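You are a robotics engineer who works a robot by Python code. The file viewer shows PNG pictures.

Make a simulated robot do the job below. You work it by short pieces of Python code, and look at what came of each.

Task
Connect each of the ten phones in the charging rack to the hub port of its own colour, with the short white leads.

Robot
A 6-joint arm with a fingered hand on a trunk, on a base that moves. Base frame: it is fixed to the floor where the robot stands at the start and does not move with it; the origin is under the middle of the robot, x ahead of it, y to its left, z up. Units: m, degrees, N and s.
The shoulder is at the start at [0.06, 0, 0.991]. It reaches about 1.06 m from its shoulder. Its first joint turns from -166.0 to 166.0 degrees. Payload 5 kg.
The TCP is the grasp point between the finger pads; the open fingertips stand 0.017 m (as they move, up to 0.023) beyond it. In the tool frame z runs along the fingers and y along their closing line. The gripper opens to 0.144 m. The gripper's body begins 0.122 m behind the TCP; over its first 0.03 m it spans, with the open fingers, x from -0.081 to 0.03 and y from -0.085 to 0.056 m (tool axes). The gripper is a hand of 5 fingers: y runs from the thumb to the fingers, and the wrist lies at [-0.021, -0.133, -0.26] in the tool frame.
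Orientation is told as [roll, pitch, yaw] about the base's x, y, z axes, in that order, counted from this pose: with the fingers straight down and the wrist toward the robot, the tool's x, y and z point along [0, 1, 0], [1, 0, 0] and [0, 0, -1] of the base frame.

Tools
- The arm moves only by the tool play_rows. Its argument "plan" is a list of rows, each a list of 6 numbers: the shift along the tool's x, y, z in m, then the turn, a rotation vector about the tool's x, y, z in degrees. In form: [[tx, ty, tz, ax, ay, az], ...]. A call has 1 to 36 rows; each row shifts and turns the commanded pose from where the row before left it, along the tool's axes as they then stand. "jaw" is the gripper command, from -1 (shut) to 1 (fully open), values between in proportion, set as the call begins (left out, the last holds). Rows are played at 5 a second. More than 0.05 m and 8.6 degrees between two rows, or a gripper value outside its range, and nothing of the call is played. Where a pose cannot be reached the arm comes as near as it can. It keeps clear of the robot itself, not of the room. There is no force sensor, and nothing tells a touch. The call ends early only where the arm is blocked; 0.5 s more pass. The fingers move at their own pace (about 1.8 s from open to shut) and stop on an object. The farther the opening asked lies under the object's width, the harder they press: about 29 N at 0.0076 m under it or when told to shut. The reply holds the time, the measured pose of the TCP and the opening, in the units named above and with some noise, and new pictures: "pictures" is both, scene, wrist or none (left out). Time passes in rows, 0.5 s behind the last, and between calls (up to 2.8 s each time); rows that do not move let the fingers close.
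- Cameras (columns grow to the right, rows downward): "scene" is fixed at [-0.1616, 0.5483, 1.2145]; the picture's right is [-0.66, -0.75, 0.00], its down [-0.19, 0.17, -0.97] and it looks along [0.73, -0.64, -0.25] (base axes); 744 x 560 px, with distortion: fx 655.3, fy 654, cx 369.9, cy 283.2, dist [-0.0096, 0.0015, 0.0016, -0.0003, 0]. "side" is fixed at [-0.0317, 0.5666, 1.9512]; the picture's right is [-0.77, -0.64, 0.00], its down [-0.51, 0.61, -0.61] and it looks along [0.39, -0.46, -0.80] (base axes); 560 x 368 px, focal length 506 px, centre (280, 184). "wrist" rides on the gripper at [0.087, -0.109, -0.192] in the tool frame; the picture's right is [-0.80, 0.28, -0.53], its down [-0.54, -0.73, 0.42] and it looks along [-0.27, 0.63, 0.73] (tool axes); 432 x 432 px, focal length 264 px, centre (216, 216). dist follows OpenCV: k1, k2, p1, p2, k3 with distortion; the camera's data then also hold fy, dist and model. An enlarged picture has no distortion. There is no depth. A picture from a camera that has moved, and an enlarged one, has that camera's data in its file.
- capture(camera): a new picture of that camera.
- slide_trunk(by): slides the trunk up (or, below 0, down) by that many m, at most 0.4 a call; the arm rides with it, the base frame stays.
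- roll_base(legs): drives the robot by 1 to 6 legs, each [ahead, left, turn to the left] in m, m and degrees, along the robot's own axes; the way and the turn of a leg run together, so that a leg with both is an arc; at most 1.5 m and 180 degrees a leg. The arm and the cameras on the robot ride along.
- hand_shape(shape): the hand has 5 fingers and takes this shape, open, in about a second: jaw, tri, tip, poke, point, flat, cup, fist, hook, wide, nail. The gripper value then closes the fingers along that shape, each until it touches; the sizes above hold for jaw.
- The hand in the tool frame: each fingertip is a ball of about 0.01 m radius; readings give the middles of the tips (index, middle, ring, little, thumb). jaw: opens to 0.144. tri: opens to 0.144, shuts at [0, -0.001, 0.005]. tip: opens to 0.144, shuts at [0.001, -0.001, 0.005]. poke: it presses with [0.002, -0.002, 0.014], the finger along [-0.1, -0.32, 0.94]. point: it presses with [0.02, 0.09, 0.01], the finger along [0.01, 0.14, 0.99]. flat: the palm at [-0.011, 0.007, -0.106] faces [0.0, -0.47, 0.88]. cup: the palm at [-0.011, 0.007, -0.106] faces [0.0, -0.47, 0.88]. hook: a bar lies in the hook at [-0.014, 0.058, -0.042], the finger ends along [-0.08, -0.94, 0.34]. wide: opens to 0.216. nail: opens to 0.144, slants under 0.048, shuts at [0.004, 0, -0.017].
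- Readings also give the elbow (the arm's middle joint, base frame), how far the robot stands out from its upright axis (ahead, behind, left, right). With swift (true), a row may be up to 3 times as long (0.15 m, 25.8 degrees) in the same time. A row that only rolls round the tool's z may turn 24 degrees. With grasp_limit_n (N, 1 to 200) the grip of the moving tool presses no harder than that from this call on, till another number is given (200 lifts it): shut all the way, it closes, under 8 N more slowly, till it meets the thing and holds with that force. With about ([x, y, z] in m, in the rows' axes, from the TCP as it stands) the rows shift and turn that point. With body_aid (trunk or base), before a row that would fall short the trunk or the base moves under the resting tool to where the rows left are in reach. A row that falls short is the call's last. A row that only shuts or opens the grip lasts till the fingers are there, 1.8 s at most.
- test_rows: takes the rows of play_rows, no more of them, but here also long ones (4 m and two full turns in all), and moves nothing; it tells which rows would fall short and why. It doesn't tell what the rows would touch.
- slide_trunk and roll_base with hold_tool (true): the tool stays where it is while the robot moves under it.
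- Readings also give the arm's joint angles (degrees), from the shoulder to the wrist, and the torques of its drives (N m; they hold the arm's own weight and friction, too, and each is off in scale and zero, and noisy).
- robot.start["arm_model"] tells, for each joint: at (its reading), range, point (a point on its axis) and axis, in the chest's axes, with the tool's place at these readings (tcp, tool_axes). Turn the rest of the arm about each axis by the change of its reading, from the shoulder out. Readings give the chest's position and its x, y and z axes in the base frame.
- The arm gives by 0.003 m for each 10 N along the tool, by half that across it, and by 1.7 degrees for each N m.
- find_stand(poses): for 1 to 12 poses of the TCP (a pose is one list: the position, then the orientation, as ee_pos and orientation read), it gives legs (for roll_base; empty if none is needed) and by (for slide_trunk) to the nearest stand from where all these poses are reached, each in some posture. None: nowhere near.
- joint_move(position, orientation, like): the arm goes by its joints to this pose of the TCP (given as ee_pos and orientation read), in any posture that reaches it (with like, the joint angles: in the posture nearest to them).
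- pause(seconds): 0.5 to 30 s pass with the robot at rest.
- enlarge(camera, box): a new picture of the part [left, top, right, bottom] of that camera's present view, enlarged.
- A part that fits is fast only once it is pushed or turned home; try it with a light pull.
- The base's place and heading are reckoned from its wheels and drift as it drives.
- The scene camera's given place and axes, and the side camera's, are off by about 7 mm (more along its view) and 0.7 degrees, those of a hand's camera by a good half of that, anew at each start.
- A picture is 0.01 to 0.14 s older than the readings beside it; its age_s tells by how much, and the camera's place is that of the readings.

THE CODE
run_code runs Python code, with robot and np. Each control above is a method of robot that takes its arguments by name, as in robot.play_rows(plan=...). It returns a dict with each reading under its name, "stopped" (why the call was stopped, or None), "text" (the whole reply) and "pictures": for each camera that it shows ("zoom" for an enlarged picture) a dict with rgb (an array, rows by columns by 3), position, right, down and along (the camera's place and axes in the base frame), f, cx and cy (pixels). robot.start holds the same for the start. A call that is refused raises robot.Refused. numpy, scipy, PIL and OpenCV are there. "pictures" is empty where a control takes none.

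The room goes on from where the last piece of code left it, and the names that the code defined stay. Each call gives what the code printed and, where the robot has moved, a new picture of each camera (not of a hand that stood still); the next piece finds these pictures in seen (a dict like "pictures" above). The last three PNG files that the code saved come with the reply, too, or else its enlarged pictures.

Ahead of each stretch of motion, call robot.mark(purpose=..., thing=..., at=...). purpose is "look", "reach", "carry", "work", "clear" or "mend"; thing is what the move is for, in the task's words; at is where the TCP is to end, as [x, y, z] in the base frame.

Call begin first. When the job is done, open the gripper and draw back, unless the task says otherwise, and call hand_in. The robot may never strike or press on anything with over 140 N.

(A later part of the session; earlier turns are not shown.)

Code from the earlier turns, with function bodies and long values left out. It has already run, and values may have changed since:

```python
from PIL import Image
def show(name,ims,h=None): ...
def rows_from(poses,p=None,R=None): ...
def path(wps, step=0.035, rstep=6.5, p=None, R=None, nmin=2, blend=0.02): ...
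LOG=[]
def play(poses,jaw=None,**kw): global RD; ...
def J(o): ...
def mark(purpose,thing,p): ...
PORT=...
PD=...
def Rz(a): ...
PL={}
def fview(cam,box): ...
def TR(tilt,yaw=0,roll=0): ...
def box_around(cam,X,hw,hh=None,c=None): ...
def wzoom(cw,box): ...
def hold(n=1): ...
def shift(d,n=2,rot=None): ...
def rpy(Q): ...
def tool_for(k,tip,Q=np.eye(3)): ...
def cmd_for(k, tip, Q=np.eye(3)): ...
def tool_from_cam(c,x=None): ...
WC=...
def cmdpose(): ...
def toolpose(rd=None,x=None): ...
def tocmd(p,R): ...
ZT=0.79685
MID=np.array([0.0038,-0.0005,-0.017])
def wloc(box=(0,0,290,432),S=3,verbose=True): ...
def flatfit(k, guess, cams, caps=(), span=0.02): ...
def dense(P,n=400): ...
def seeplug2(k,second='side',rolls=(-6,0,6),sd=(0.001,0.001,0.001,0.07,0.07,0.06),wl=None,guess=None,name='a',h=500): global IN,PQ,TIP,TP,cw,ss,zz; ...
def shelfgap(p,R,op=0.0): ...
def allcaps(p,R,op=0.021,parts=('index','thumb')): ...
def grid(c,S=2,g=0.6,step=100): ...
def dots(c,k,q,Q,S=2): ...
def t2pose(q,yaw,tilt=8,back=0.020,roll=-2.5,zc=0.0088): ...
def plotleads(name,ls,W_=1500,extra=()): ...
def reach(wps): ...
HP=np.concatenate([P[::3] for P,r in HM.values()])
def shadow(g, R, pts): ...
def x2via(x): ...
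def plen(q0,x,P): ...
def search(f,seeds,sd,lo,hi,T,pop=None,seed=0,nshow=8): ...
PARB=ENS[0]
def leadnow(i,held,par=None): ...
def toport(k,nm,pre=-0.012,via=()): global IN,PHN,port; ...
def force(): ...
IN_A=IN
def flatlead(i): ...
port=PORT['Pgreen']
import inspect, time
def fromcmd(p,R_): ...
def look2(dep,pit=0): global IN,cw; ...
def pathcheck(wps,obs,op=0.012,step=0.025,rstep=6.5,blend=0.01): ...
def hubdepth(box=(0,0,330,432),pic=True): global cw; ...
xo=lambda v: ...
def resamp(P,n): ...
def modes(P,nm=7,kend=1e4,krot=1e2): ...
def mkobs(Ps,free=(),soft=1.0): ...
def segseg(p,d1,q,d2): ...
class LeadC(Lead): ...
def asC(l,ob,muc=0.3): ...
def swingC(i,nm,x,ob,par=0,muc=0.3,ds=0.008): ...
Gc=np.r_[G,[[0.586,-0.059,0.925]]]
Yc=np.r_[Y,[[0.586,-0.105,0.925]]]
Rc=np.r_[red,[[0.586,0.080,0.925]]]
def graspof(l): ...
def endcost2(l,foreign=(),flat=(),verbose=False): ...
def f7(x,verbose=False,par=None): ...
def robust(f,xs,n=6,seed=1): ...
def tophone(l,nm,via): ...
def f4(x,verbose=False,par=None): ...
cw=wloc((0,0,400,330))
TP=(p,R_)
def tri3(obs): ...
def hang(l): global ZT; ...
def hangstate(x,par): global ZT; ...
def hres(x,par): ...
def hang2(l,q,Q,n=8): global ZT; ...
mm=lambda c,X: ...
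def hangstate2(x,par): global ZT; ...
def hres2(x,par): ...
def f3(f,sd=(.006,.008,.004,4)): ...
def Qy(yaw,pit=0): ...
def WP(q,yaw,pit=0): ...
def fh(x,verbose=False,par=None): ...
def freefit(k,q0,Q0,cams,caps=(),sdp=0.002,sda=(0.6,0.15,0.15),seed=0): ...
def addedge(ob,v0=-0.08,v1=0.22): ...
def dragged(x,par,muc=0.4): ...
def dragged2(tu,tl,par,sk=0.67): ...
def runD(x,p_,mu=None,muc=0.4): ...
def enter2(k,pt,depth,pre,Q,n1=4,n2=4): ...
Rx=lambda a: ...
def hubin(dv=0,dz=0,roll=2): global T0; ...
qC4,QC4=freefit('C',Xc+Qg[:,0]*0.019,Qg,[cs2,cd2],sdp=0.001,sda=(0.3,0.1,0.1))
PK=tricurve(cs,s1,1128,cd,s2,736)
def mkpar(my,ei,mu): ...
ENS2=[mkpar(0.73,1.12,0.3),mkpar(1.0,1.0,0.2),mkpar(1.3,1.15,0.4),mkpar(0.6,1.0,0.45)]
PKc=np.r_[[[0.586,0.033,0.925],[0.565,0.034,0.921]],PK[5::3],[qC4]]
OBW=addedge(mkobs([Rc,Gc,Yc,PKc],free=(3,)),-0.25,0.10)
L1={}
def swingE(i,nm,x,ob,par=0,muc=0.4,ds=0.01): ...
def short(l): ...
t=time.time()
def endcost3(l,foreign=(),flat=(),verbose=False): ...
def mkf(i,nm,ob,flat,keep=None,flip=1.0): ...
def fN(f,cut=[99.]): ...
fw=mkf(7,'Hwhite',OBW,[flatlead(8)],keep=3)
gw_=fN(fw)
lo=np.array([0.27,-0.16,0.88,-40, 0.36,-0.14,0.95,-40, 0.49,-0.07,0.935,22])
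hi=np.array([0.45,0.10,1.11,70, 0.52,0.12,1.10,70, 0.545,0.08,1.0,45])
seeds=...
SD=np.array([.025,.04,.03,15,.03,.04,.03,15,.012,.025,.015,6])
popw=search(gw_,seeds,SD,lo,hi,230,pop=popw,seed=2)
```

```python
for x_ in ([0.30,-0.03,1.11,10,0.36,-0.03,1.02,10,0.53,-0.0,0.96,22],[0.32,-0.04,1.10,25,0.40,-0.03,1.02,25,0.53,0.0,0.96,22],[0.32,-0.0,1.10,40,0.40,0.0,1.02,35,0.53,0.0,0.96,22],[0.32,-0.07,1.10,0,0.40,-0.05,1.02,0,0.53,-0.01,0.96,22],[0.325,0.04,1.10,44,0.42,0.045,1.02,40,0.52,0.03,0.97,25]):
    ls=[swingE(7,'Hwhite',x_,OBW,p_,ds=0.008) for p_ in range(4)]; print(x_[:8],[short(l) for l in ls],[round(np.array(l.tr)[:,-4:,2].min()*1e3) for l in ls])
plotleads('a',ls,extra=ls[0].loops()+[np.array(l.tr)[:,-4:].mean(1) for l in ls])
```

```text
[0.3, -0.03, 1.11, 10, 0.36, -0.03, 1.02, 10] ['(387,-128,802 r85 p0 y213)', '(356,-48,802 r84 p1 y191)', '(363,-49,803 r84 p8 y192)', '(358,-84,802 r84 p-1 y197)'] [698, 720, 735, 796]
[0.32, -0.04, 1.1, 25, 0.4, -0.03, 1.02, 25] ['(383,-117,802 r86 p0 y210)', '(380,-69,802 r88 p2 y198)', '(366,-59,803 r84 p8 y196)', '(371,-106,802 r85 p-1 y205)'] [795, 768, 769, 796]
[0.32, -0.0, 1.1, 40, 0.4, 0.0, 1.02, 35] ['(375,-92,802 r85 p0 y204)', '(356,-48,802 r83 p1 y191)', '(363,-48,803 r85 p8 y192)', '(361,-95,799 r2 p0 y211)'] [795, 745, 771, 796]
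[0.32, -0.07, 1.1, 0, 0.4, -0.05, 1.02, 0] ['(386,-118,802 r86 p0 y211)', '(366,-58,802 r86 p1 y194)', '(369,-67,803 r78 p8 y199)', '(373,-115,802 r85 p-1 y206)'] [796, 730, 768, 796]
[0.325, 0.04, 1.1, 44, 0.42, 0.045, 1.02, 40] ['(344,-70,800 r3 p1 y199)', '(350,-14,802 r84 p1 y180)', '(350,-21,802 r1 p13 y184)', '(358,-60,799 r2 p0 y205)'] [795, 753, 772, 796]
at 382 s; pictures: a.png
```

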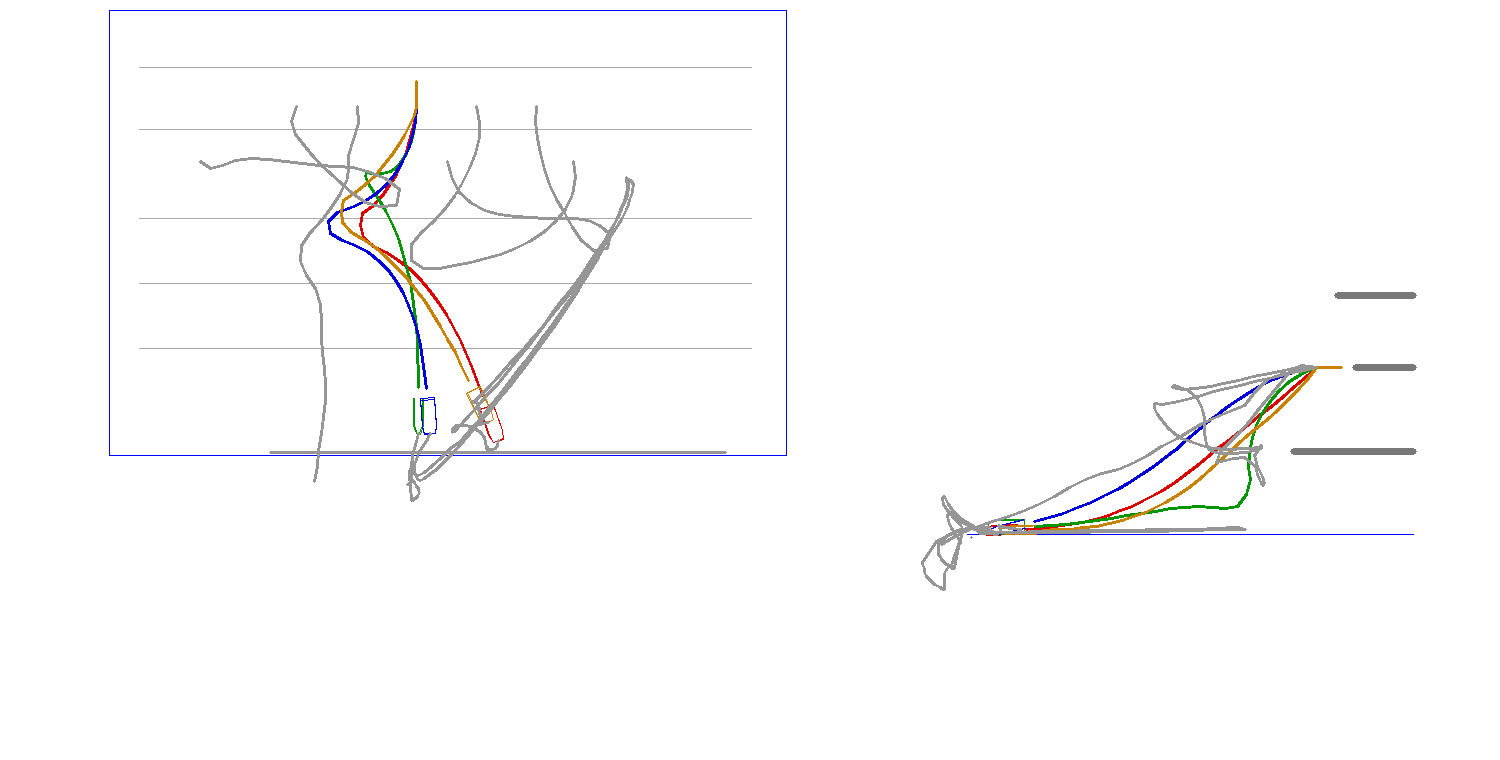

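```python
ENS2=[mkpar(0.95,1.08,0.32),mkpar(1.05,1.0,0.2),mkpar(1.2,1.15,0.42),mkpar(0.75,1.08,0.35)]; L1={}
def mkf(i,nm,ob,flat,keep=None,flip=1.0,umin=0.355):
    def f(x,verbose=False,par=0):
        try: l=swingE(i,nm,x,ob,par,(.4,.2,.7,.4)[par],ds=0.012)
        except np.linalg.LinAlgError: return 50.
        lp=l.loops()[:-1]; c=endcost3(l,lp,flat,verbose)+(l.amax/0.03)**2+plen(L1[i,par].q,x,PORT[nm])/0.15+flip*(l.fQ[2,2]<0)
        T=np.array(l.tr); low=T[T[...,2]<ZT+0.008]; tp=T[:,-4:].mean(1); c+=min((min(tp[:,0].min()-umin,0)/.01)**2,15)+(min(tp[:,1].min()+0.275,0)/.008)**2
        for Pf in flat: c+=(max(0.012-np.linalg.norm(low[::3,None,:2]-Pf[None,::2,:2],axis=2).min(),0)/.008)**2
        if keep is not None: c+=(np.linalg.norm(lp[keep][-1]-ob['X'][26*keep+25])/0.012)**2
        return (c,l) if verbose else c
    return f
fw=mkf(7,'Hwhite',OBW,[flatlead(8)],keep=3); gw_=fN(fw)
seeds=[[0.375,0.05,1.10,42,0.47,0.05,0.99,38,0.52,0.035,0.97,25],[0.385,0.06,1.11,-10,0.42,-0.02,1.06,3,0.53,0.005,0.965,32],[0.355,0.05,1.05,24,0.47,0.06,1.03,5,0.52,0.03,0.97,22],[0.36,0.05,1.07,22,0.47,-0.04,1.016,5,0.53,-0.02,0.96,22]]
hi[2]=1.12
popw=search(gw_,seeds,SD,lo,hi,280)
```

```text
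126
9.0 [([383, -14, 1047], -23), ([407, 26, 1087], -8), ([508, 18, 970], 28)]
9.0 [([395, 31, 1059], -9), ([403, 65, 1085], -4), ([510, 16, 965], 22)]
9.3 [([371, 60, 1081], 31), ([492, 53, 1016], -1), ([508, 33, 962], 23)]
9.3 [([385, 63, 1078], 29), ([496, 34, 999], 15), ([510, 13, 963], 22)]
9.3 [([393, 68, 1090], 26), ([491, 44, 1000], 19), ([513, 17, 956], 25)]
9.6 [([378, 57, 1113], 48), ([473, 44, 987], 42), ([519, 45, 972], 25)]
9.8 [([366, 58, 1098], 41), ([483, 57, 993], 39), ([525, 46, 973], 26)]
9.8 [([375, 50, 1100], 42), ([470, 50, 990], 38), ([520, 35, 970], 25)]
at 382 s; pictures: none, as the robot has not moved
```

```python
popw=search(gw_,seeds,SD,lo,hi,200,pop=popw,seed=2,nshow=1)
def robust2(f,xs,n=8,seed=1):
    import io,contextlib
    rs=np.random.RandomState(seed); out=[]
    for x in xs:
        cs_=[];md=[]
        for j in range(n):
            xx=x+np.tile([.007,.008,.006,4],len(x)//4)*rs.randn(len(x))
            with contextlib.redirect_stdout(io.StringIO()): r=f(xx,True,j%4)
            if np.isscalar(r): cs_.append(50); md.append('x'); continue
            cs_.append(r[0]); md.append(short(r[1]))
        out.append((np.mean(cs_),max(cs_),x,md))
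    out.sort(key=lambda r:r[0])
    for a,b,x,md in out[:5]: print(round(a,1),round(b,1),[(np.round(v[0]*1e3).astype(int).tolist(),round(v[1])) for v in x2via(x)],'\n    ',''.join(md))
    return out
rbw=robust2(fw,[x for c,x in popw[:8]])
```

```text
211
8.7 [([397, 38, 1076], -4), ([401, 55, 1095], -5), ([508, 3, 968], 23)]
8.5 11.6 [([391, 35, 1053], 4), ([409, 49, 1084], -3), ([511, 13, 965], 22)] 
     (379,9,801 r165 p5 y154)(379,16,801 r175 p9 y155)(372,23,801 r171 p10 y154)(376,-64,800 r4 p2 y208)(381,12,802 r150 p8 y154)(376,11,801 r175 p9 y157)(389,13,802 r170 p15 y152)(378,-69,800 r4 p1 y210)
9.3 10.8 [([383, -14, 1047], -23), ([407, 26, 1087], -8), ([508, 18, 970], 28)] 
     (379,-25,801 r176 p12 y168)(369,-1,801 r177 p10 y164)(377,-5,802 r178 p16 y164)(382,-86,800 r5 p2 y213)(377,-1,801 r167 p6 y158)(373,3,801 r176 p10 y161)(375,-4,802 r177 p14 y162)(377,-88,800 r6 p2 y213)
9.8 12.5 [([395, 31, 1059], -9), ([403, 65, 1085], -4), ([510, 16, 965], 22)] 
     (381,25,801 r150 p3 y151)(378,9,801 r175 p9 y157)(375,33,802 r161 p8 y152)(378,-69,800 r4 p1 y210)(378,18,802 r147 p3 y154)(370,8,800 r176 p5 y160)(375,37,802 r158 p8 y152)(377,-70,800 r4 p1 y209)
9.8 14.2 [([398, 30, 1066], -4), ([401, 53, 1089], -5), ([513, 15, 968], 23)] 
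     (381,18,801 r163 p2 y152)(386,41,801 r155 p2 y153)(381,27,802 r164 p11 y150)(371,-72,800 r5 p1 y210)(370,16,801 r154 p2 y158)(382,31,800 r174 p5 y150)(378,14,801 r173 p12 y155)(374,-72,800 r5 p1 y210)
9.9 11.7 [([384, -11, 1055], -25), ([412, 34, 1083], -4), ([507, 25, 967], 30)] 
     (378,-5,802 r151 p10 y159)(379,0,801 r176 p12 y160)(371,16,801 r174 p10 y156)(375,-86,800 r6 p1 y211)(371,-5,801 r171 p7 y162)(388,-23,802 r179 p17 y169)(383,2,802 r175 p14 y158)(385,-99,800 r7 p2 y215)
at 382 s; pictures: none, as the robot has not moved
```

```python
xw=np.array([0.388,0.022,1.052,0,0.409,0.043,1.085,-4,0.510,0.014,0.966,24]); robust2(fw,[xw],8)
OFF=np.array([-0.001,-0.0008,-0.003]); k='A'
q=np.r_[PL['A7'][:2],ZT+PD['A']['h']]; yaw=0
p0,R0=cmdpose(); g,R=t2pose(q+[0,0.0015,0],yaw,8,back=0.021,zc=0.0112); g1=g-OFF+[-0.001,0,0.015]
wps=[(p0+[-0.008,0,0.02],R0),(np.array([0.50,-0.02,0.955]),TR(7,0,-2.5)),(np.array([0.43,-0.12,0.925]),R),(np.array([0.428,-0.146,0.85]),R),(g1,R)]
pp=pathcheck(wps,dict(grn=dense(Gc,150),pink=dense(PKc,100),yel=dense(Yc,100)),step=0.032,blend=0.015,op=0.009)
```

```text
8.5 12.3 [([388, 22, 1052], 0), ([409, 43, 1085], -4), ([510, 14, 966], 24)] 
     (384,-6,801 r175 p10 y158)(375,6,801 r176 p10 y159)(372,14,801 r175 p12 y157)(387,-95,800 r9 p2 y218)(381,-9,801 r175 p10 y161)(380,15,801 r175 p10 y154)(373,17,801 r174 p11 y155)(375,-66,800 r4 p1 y210)
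[569  34 927] 0 grn ind 54 | pink ind 13 | yel ind 87 rack 17.8 cam [ 648  151 1123]
[556  26 937] 0 grn ind 57 | pink thu 21 | yel ind 88 rack 31.8 cam [ 632  143 1133]
[535   9 941] 0 grn ind 51 | pink thu 31 | yel ind 83 rack 54.6 cam [ 607  126 1139]
[511 -11 946] 0 grn ind 44 | pink thu 52 | yel ind 79 rack 78.8 cam [ 578  108 1145]
[487 -34 946] 0 grn thu 47 | pink thu 72 | yel ind 72 rack 101.7 cam [ 551   84 1146]
[467 -63 937] 0 grn thu 48 | pink thu 93 | yel ind 60 rack 121.9 cam [ 530   55 1137]
[447 -92 928] 0 grn thu 49 | pink thu 117 | yel ind 46 rack 134.3 cam [ 508   26 1129]
[ 428 -119  917] 0 grn thu 57 | pink thu 142 | yel ind 41 rack 144.8 cam [ 489   -1 1118]
[ 424 -133  889] 0 grn thu 46 | pink thu 144 | yel ind 35 rack 138.0 cam [ 485  -15 1090]
[ 424 -143  859] 0 grn thu 39 | pink thu 144 | yel ind 43 rack 133.0 cam [ 484  -25 1060]
[ 429 -149  835] 0 grn thu 35 | pink thu 142 | yel pal 51 rack 126.0 cam [ 490  -30 1036]
[ 440 -150  816] 0 grn thu 25 | pink thu 138 | yel pal 32 rack 115.2 cam [ 501  -31 1017]
[ 448 -150  803] 0 grn thu 18 | pink thu 137 | yel pal 19 rack 108.3 cam [ 508  -32 1004]
at 382 s; pictures: none, as the robot has not moved
```

```python
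wps=[(p0+[-0.008,0,0.02],R0),(np.array([0.50,-0.02,0.948]),TR(7,0,-2.5)),(np.array([0.44,-0.12,0.915]),R),(np.array([0.438,-0.146,0.85]),R),(g1,R)]
mark('clear','lead in the pink hub port',tocmd(*wps[0])[0])
play(hold(2),jaw=J(0.009))
mark('reach','hub plug of the lead for the white phone',tocmd(g-OFF,R)[0])
play(path([tocmd(*w) for w in wps],step=0.032,blend=0.015))
def lookref(refs,box=(0,0,400,330)):
    # hand position from the wrist view, corrected with plugs whose place on the table is known
    global cw,TP,OFF
    cw=wloc(box); p,R_=tool_from_cam(cw); print('tool-cmd (rack)',np.round((p-cmdpose()[0])*1e3,2))
    dz=-0.003-(p-cmdpose()[0])[2]; cw['p']=cw['p']+[0,0,dz]; p=p+[0,0,dz]; ds_=[]; ims=[]
    for nm in refs:
        qq=np.r_[PL[nm][:2],ZT+PD[nm[0]]['h']]; z=wzoom(cw,box_around('wrist',qq,40)); x_=flatfit(nm[0],PL[nm],[z],allcaps(p,R_,0.009),span=0.004); ds_.append(PL[nm][:2]-x_[:2]); ims.append(dots(z,nm[0],np.r_[x_[:2],qq[2]],Rz(x_[2])))
    d=np.r_[np.mean(ds_,0),0]; cw['p']=cw['p']+d; TP=(p+d,R_); OFF=p+d-cmdpose()[0]; print(np.round(np.array(ds_)*1e3,1).tolist(),'OFF',np.round(OFF*1e3,2))
    show('a',ims+[fview('scene',box_around('scene',np.r_[PL[refs[0]][:2],ZT]-[0.015,0,0],34))],480)
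lookref(['A7','C7'])
```

```text
t 383.0 stop None cmd [580.1  39.  920.3] open 0.0094 tips [  5.3  14.5 -15.9   3.2 -16.7 -18.3] tq [1.59, -32.44, -0.18, -16.95, -2.59, -1.04, 0.05] chz 0.8708
t 385.9 stop None cmd [ 452.7 -147.9  808.7] open 0.0094 tips [  5.3  14.5 -15.9   3.2 -16.7 -18.3] tq [1.06, -22.56, 0.27, -16.49, -2.43, -0.45, 0.04] chz 0.8708
loc inliers 44 d [ 0.7 -1.3 -0.9]
tool-cmd (rack) [-0.16 -2.51 -6.27]
flat [ 475.7 -151.6] -1.5 15.8
flat [ 521.2 -173.7] -2.0 23.4
[[-0.6, 2.7], [-1.3, 2.9]] OFF [-1.11  0.25 -3.  ]
at 386 s; pictures: scene, wrist, side, a.png
```

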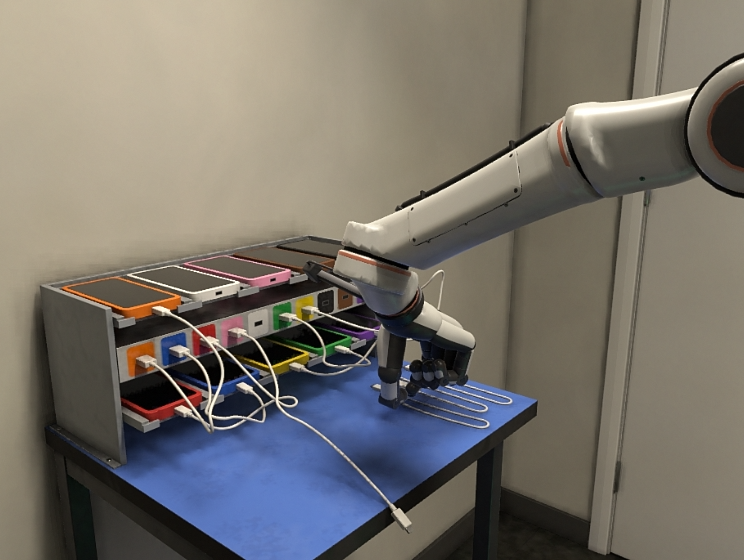

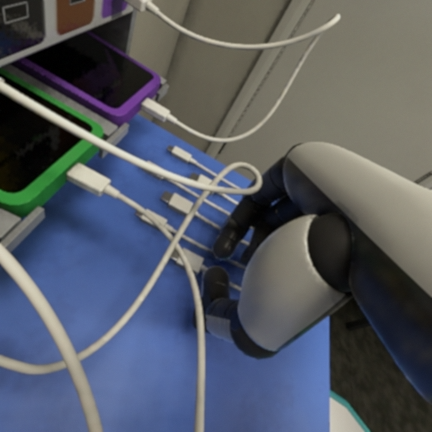

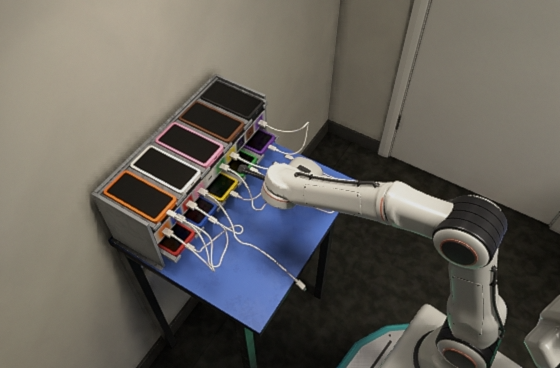

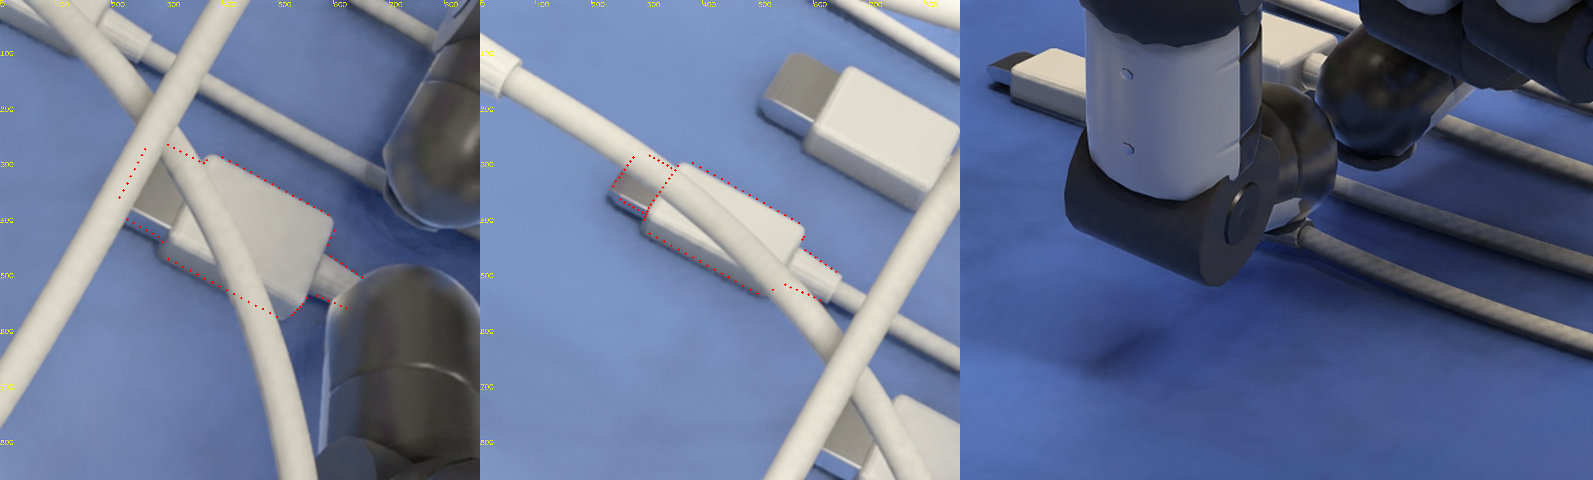

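```python
OFF=np.array([-0.0011,-0.0003,-0.0036])
g,R=t2pose(q+[0,0.001,0],-1,8,back=0.0213,zc=0.011)
play(path([tocmd(g-OFF,R)],step=0.006))
play(hold(2),jaw=-1,grasp_limit_n=10)
IN=IN_A
p,R_=cmdpose(); TP=(p+OFF,R_)
cw=wloc((0,0,400,330))
show('a',[wzoom(cw,box_around('wrist',q,45)),fview('scene',box_around('scene',q-[0.015,0,0],30))],560)
```

```text
t 387.0 stop None cmd [ 453.5 -148.5  794.1] open 0.0101 tips [  5.3  14.5 -15.9   3.2 -16.7 -18.3] tq [0.53, -20.08, -0.2, -15.43, -1.73, -0.19, 0.01] chz 0.8725
t 388.3 stop None cmd [ 453.5 -148.5  794.1] open 0.0 tips [  5.5  11.6 -16.3   2.8  -4.9 -17.9] tq [0.51, -20.08, -0.1, -15.33, -1.49, -0.18, -0.04] chz 0.8724
loc inliers 37 d [ 0.3 -0.7 -1. ]
at 388 s; pictures: scene, wrist, side, a.png
```

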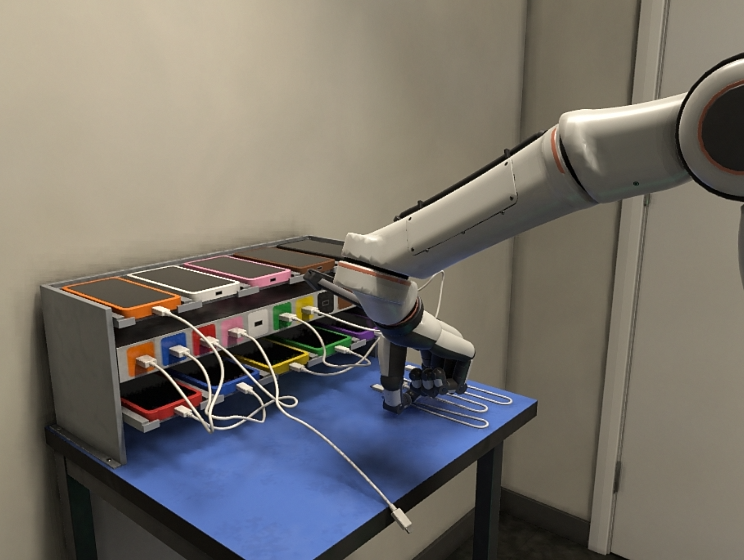

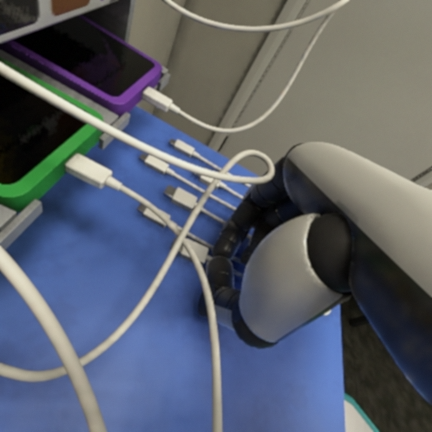

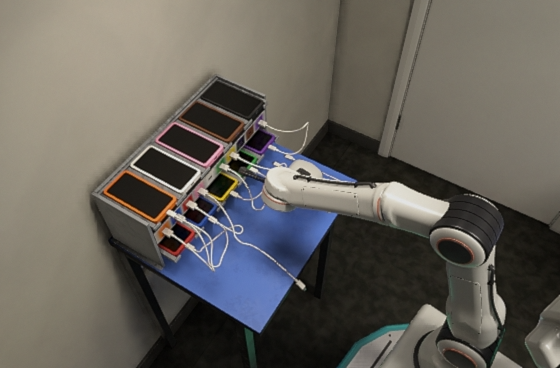

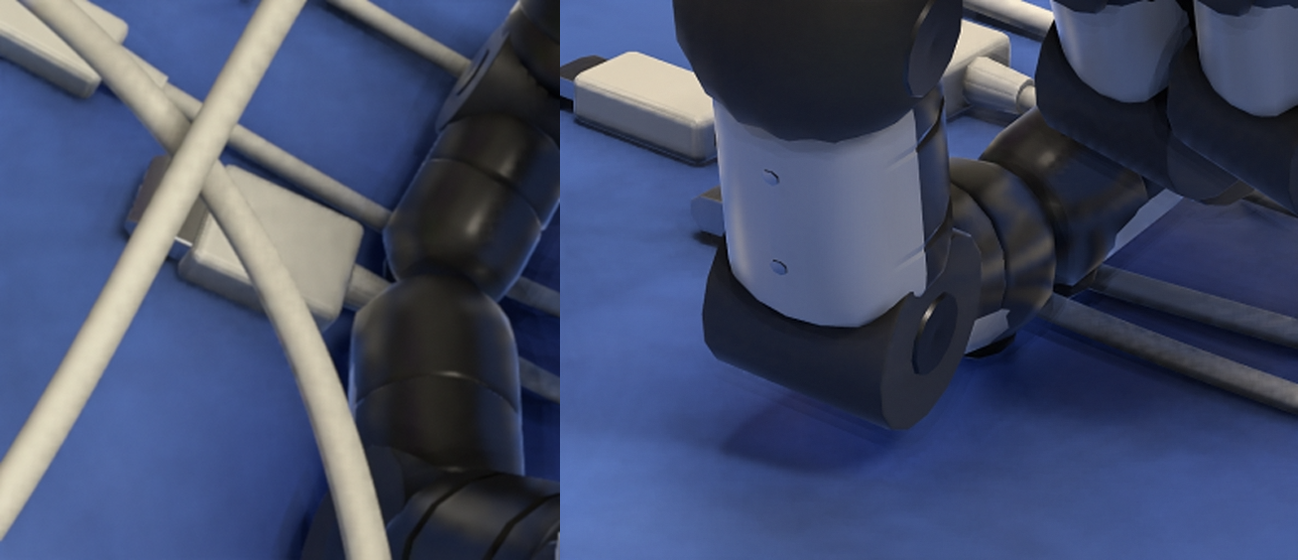

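```python
mark('carry','hub plug to the white hub port',tocmd(*tool_for(k,PORT['Hwhite']-[0.015,0,0]))[0])
play(shift([-0.008,0.004,0.02],n=3))
IN=(np.array([0.0265,0.0042,-0.0066]),IN_A[1])
p,R_=cmdpose(); qq=p+OFF+R_@IN[0]; cw=wloc((0,0,400,330))
show('a',[wzoom(cw,box_around('wrist',qq,45)),fview('scene',box_around('scene',qq-[0.015,0,0],30))],560)
```

```text
t 389.4 stop None cmd [ 445.5 -144.5  814.2] open 0.0 tips [  5.4  10.4 -17.3   3.7  -5.4 -18.9] tq [1.38, -21.43, 0.71, -17.22, -2.37, -0.4, 0.09] chz 0.8724
loc inliers 47 d [-0.8 -0.7 -2.3]
at 389 s; pictures: scene, wrist, side, a.png
```

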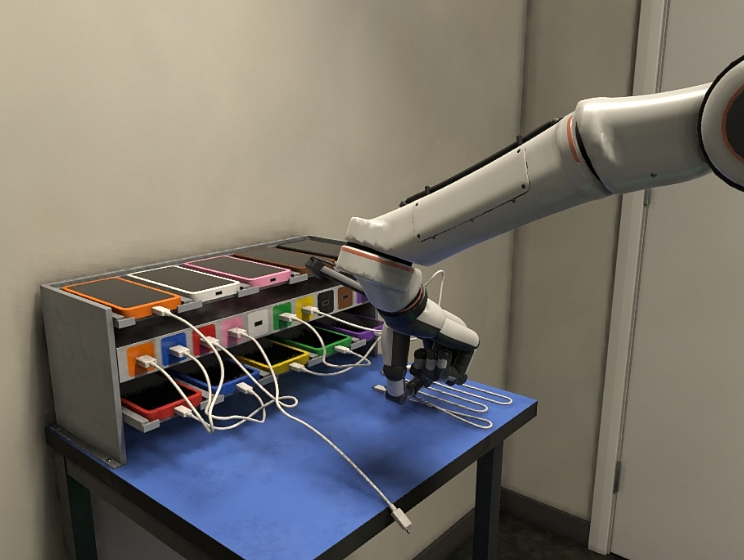

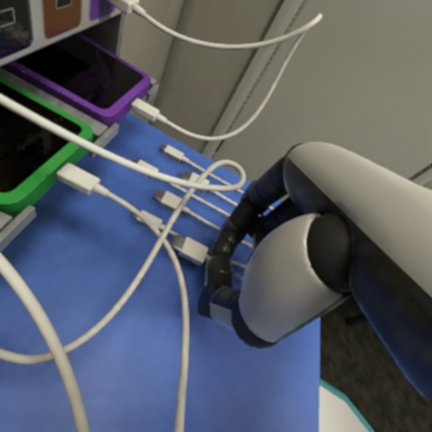

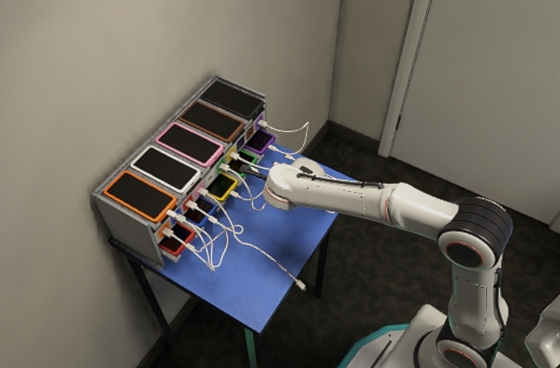

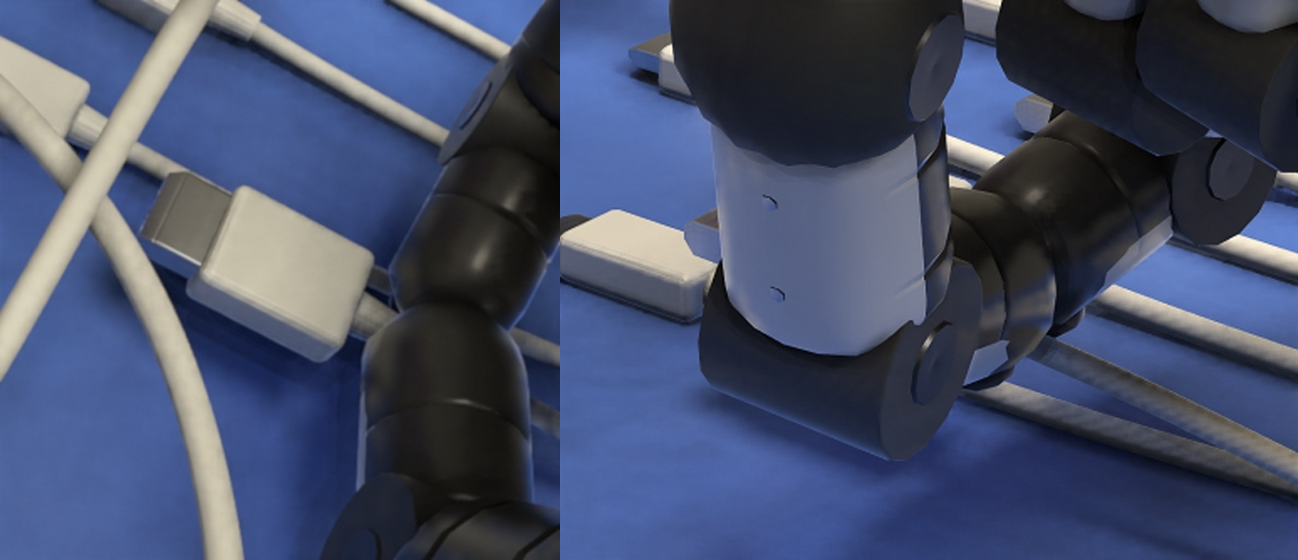

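```python
OFF=np.array([-0.0015,-0.001,-0.003]); V=x2via(xw)
W=[WP((0.447,-0.118,0.855),0),WP(V[0][0],V[0][1],0),WP(V[1][0],V[1][1],3),WP((0.515,0.012,0.964),24)]
pp=path([tocmd(*w) for w in W],step=0.016,rstep=5,blend=0.01); print(len(pp))
t_=robot.test_rows(plan=rows_from(pp))['text']; print(t_[:150])
if t_.startswith('every'):
    play(pp)
    seeplug2(k,'scene',wl=wloc((0,0,380,330)),sd=(0.0015,0.002,0.002,0.1,0.12,0.12))
```

```text
34
every row is in reach
fingertips at the last pose, as now bent (base frame): [[0.488, 0.065, 0.971], [0.454, 0.064, 1.032], [0.431, 0.056, 1.036], [0.
t 396.6 stop None cmd [492.    7.8 955.4] open 0.0 tips [  5.4  10.4 -17.3   3.7  -5.4 -18.9] tq [0.29, -21.02, 0.23, -18.79, -2.46, -1.26, 0.03] chz 0.8724
loc inliers 244 d [ 0.1 -0.5 -0.1]
   [513.36  11.93 962.77] [-0.9 -4.8 21.9] 27.6 -0.26
   [513.34  11.97 962.81] [-1.  -4.7 22.1] 27.5 -0.35
   [513.47  11.95 962.73] [-1.  -5.1 22.3] 27.2 -0.24
  ref [513.45  11.91 962.77] [-0.5 -5.  22. ] du -0.18 n [72, 44] med 0.21 sd [0.06 0.04 0.05 0.24 0.22 0.19]
in hand [27.69  3.69 -6.08] [ 0.5 -8.7  0.8] tip [531.7   19.27 964.48] tool-cmd [-4.01 -2.   -4.04]
balls in plug frame [-23.5  -6.3   8.8] [-25.1   9.6  10. ]
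at 399 s; pictures: scene, wrist, side, a.png
```

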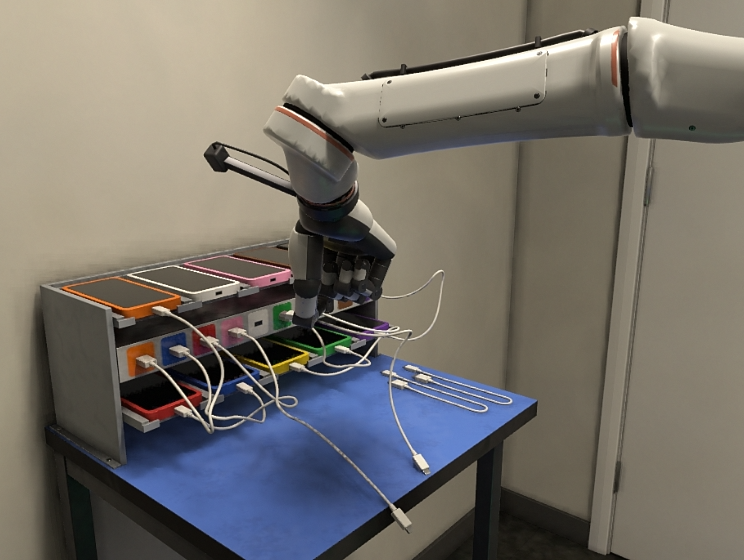

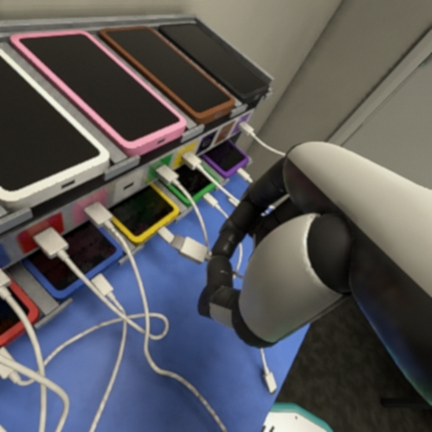

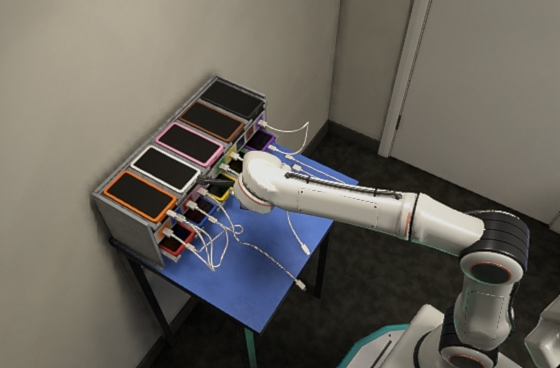

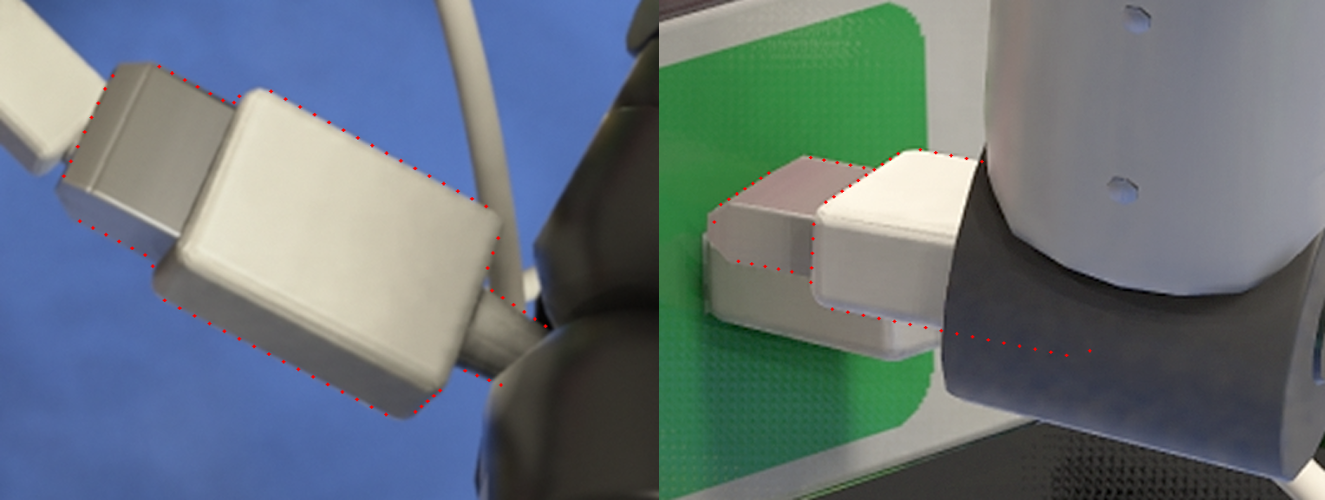

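```python
g,R=tool_for(k,PORT['Hwhite']+[0.013,0,0]); print(shelfgap(g,R),reach([fromcmd(*cmd_for(k,PORT['Hwhite']+[0.02,0,0]))]))
toport(k,'Hwhite',pre=-0.016)
```

```text
{'index': 8.0, 'thumb': 11.4, 'middle': 28.2, 'ring': 53.5, 'little': 73.2, 'palm': 28.4} ok
t 399.9 stop None cmd [557.6  -6.9 919.7] open 0.0 tips [  5.4  10.4 -17.3   3.7  -5.4 -18.9] tq [1.7, -29.05, 0.16, -17.14, -2.47, -0.97, 0.05] chz 0.8705
loc inliers 112 d [-1.8 -0.2 -0.7]
slide -0.05 side -0.28 pivot 1.0 roll 3.0 n 41 med 0.27 n dir [ 0.   -0.86  0.51] tip [601.83 -12.4  924.56] [ 2.9 -0.8 -0.7] tool-cmd [-2.23 -1.42 -4.64]
tip-port [-14.07   0.53  -0.44] in hand [27.64  3.74 -6.1 ] [ 3.6 -9.2 -0.1] [-18.9, 27.9, 0.0, 66.4, -72.3, 107.5, 71.5]
at 400 s; pictures: scene, wrist, side, a.png
```

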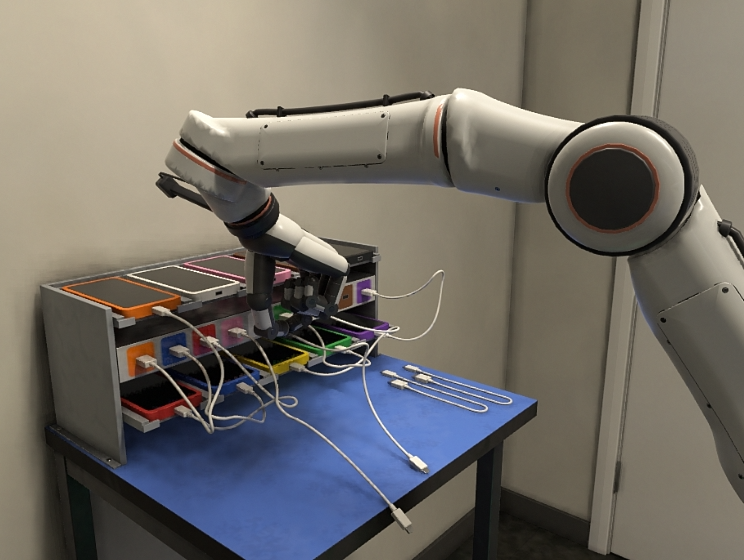

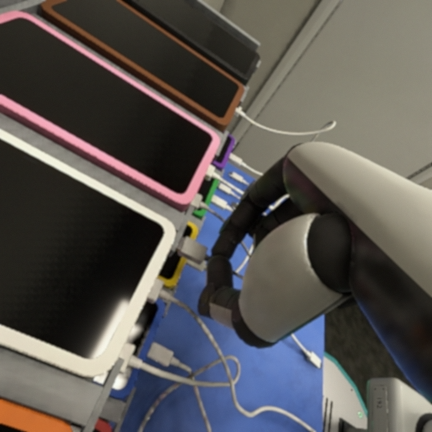

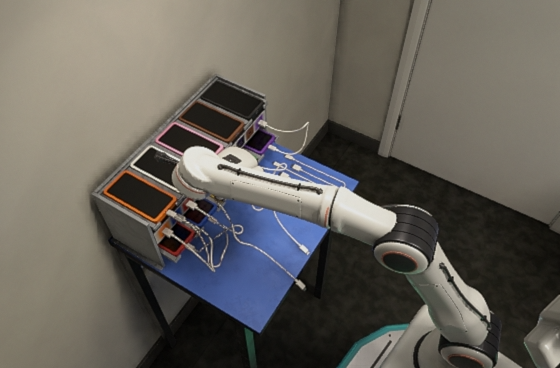

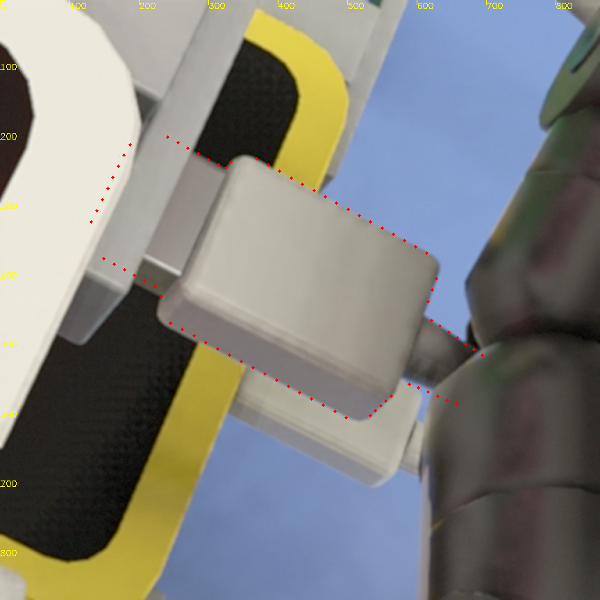

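```python
mark('work','lead plug into the white hub port',cmd_for(k,port+[0.009,0,0])[0])
hubin(0.0,-0.0001)
```

```text
t 402.0 stop None cmd [575.6  -8.  920.5] open 0.0 tips [  5.4  10.4 -17.3   3.7  -5.4 -18.9] tq [1.0, -30.15, 0.46, -18.53, -2.75, -1.59, 0.24] chz 0.8705
loc inliers 60 d [-1.3 -0.5  1.6]
tool-cmd [-4.06 -0.06 -2.72] tip-port (rigid) [2.24 1.3  1.8 ] F 3.8
t 403.0 stop None cmd [581.6  -8.  920.5] open 0.0 tips [  5.4  10.4 -17.3   2.9  -7.2 -18.2] tq [0.35, -30.72, 0.28, -19.25, -2.99, -2.69, 0.34] chz 0.8705
loc inliers 65 d [ 3.7 -2.2  1.7]
tool-cmd [-7.75 -0.08 -0.38] tip-port (rigid) [4.86 1.11 2.34] F 9.0
at 403 s; pictures: scene, wrist, side, a.png
```

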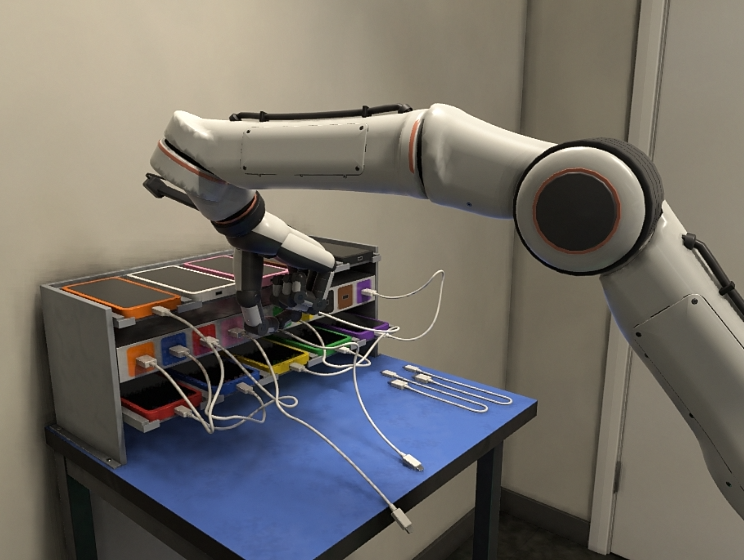

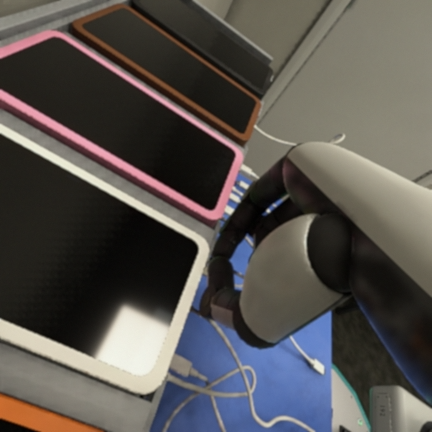

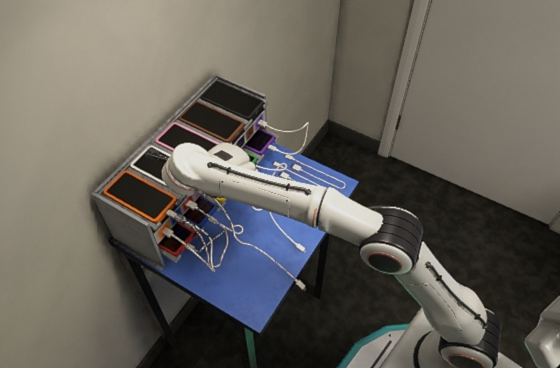

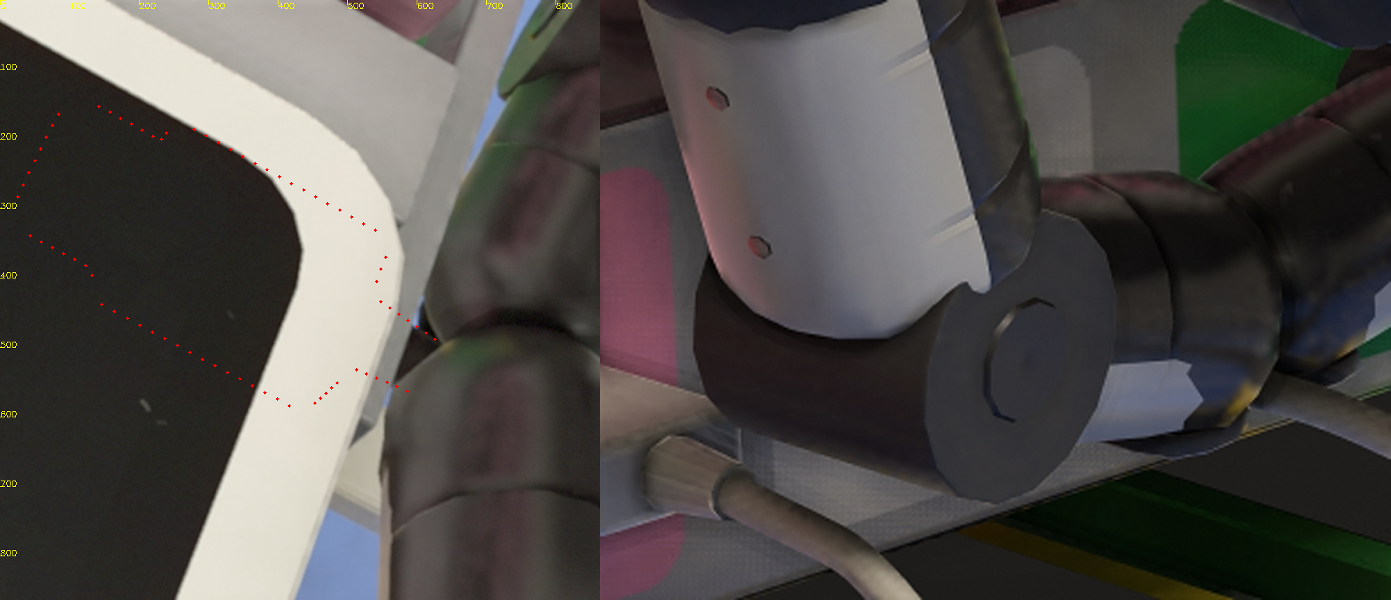

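```python
play(shift([0.0085,0,0],n=4)); d=hubdepth()
for c,r in LOG:
    a=fromcmd(c['p'],c['R'])[0]
    if a[0]>0.5835 and 0.91<a[2]<0.93 and r['clock']>300:
        p_,R_=toolpose(r); print(round(r['clock']),np.round(a*1e3,1),np.round(p_*1e3,1),np.round((p_+R_@MID)*1e3,1))
```

```text
t 404.0 stop None cmd [590.1  -8.  920.5] open 0.0 tips [  5.4  10.4 -17.3   1.5  -7.7 -18.9] tq [0.3, -30.77, 0.05, -20.47, -3.25, -4.16, 0.6] chz 0.8705
loc inliers 69 d [-3.5 -1.3  0.6]
tool-cmd [-6.94 -1.87 -5.1 ] tip-port (rigid) [13.8  -0.61 -0.05] F 16.4
335 [ 585.8 -108.7  918.1] [590.1  -8.  920.5] [592.3  -6.9 937.8]
351 [586.2 -62.7 918.1] [590.1  -8.  920.5] [592.3  -6.9 937.8]
381 [586.2  36.2 917.8] [590.1  -8.  920.5] [592.3  -6.9 937.8]
404 [586.1 -10.6 918. ] [590.1  -8.  920.5] [592.3  -6.9 937.8]
at 404 s; pictures: scene, wrist, side, a.png
```

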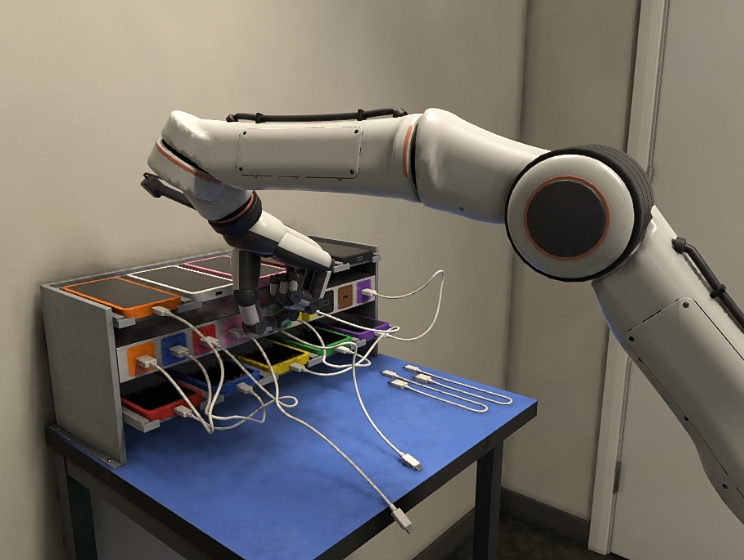

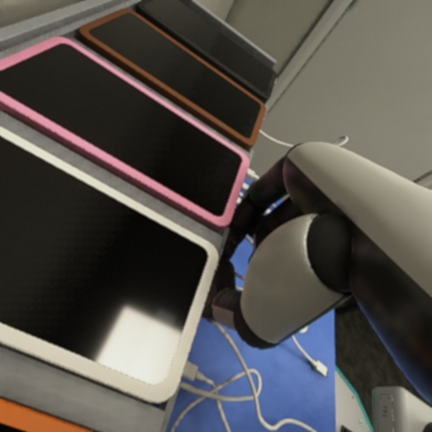

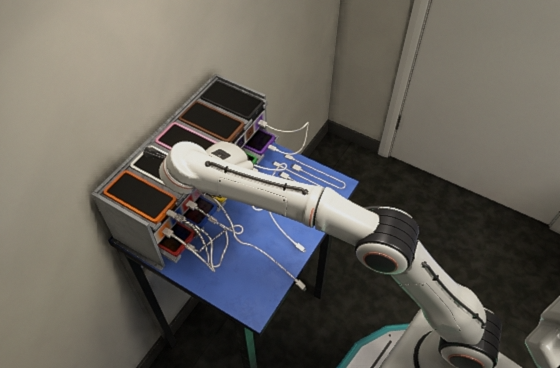

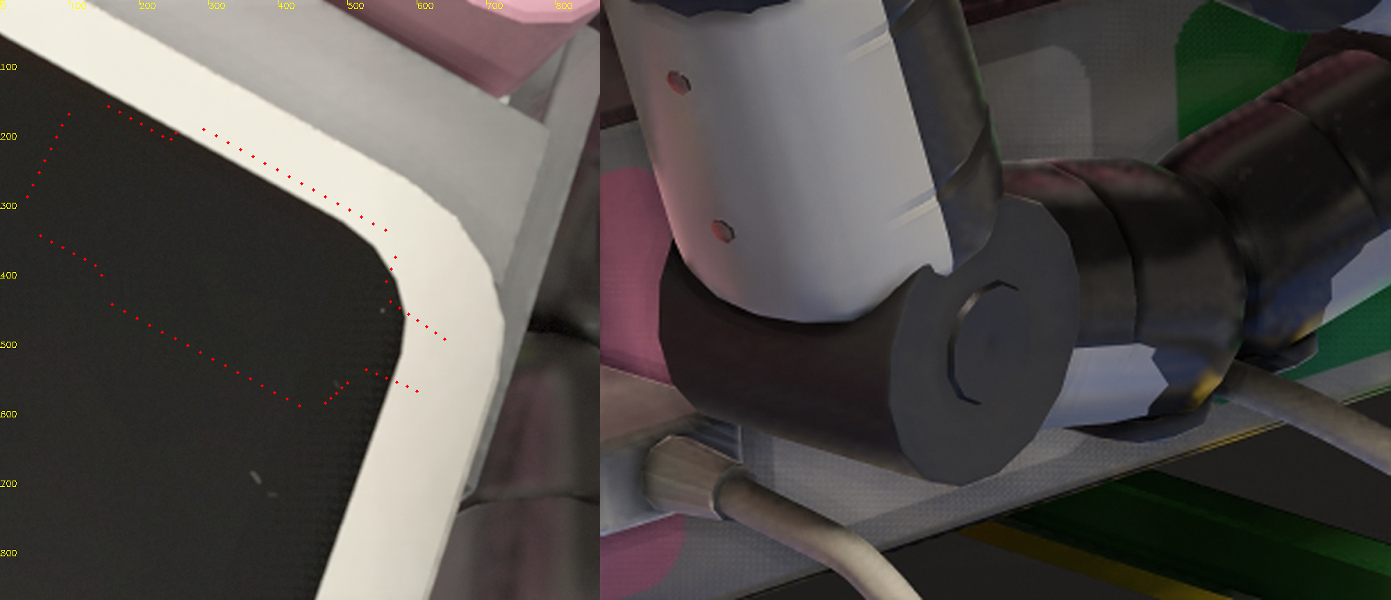

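```python
play(shift([0.001,0,0],n=2)); print('F',force())
play(shift([-0.0105,0,0],n=3)); d=hubdepth(pic=False)
cs=fview('scene',[230,300,480,550]); cd=fview('side',[215,190,335,300])
Image.fromarray(grid(cs,2,0.8)).save('a.png'); Image.fromarray(grid(cd,2,0.7)).save('b.png')
```

```text
t 404.4 stop None cmd [591.1  -8.  920.5] open 0.0 tips [  4.8  11.9 -15.1   1.6  -6.  -17.7] tq [-0.66, -30.29, 0.91, -21.21, -3.2, -4.76, 0.69] chz 0.8706
F 19.3
t 405.3 stop None cmd [580.6  -8.  920.5] open 0.0 tips [  5.   11.2 -17.1   4.4  -7.9 -18.2] tq [0.65, -31.22, 0.21, -17.42, -2.42, -0.15, -0.12] chz 0.8706
loc inliers 65 d [ 1.2 -1.6  2.7]
tool-cmd [-1.57  0.4  -2.1 ] tip-port (rigid) [9.85 1.66 1.81] F -3.3
at 405 s; pictures: scene, wrist, side, a.png, b.png
```

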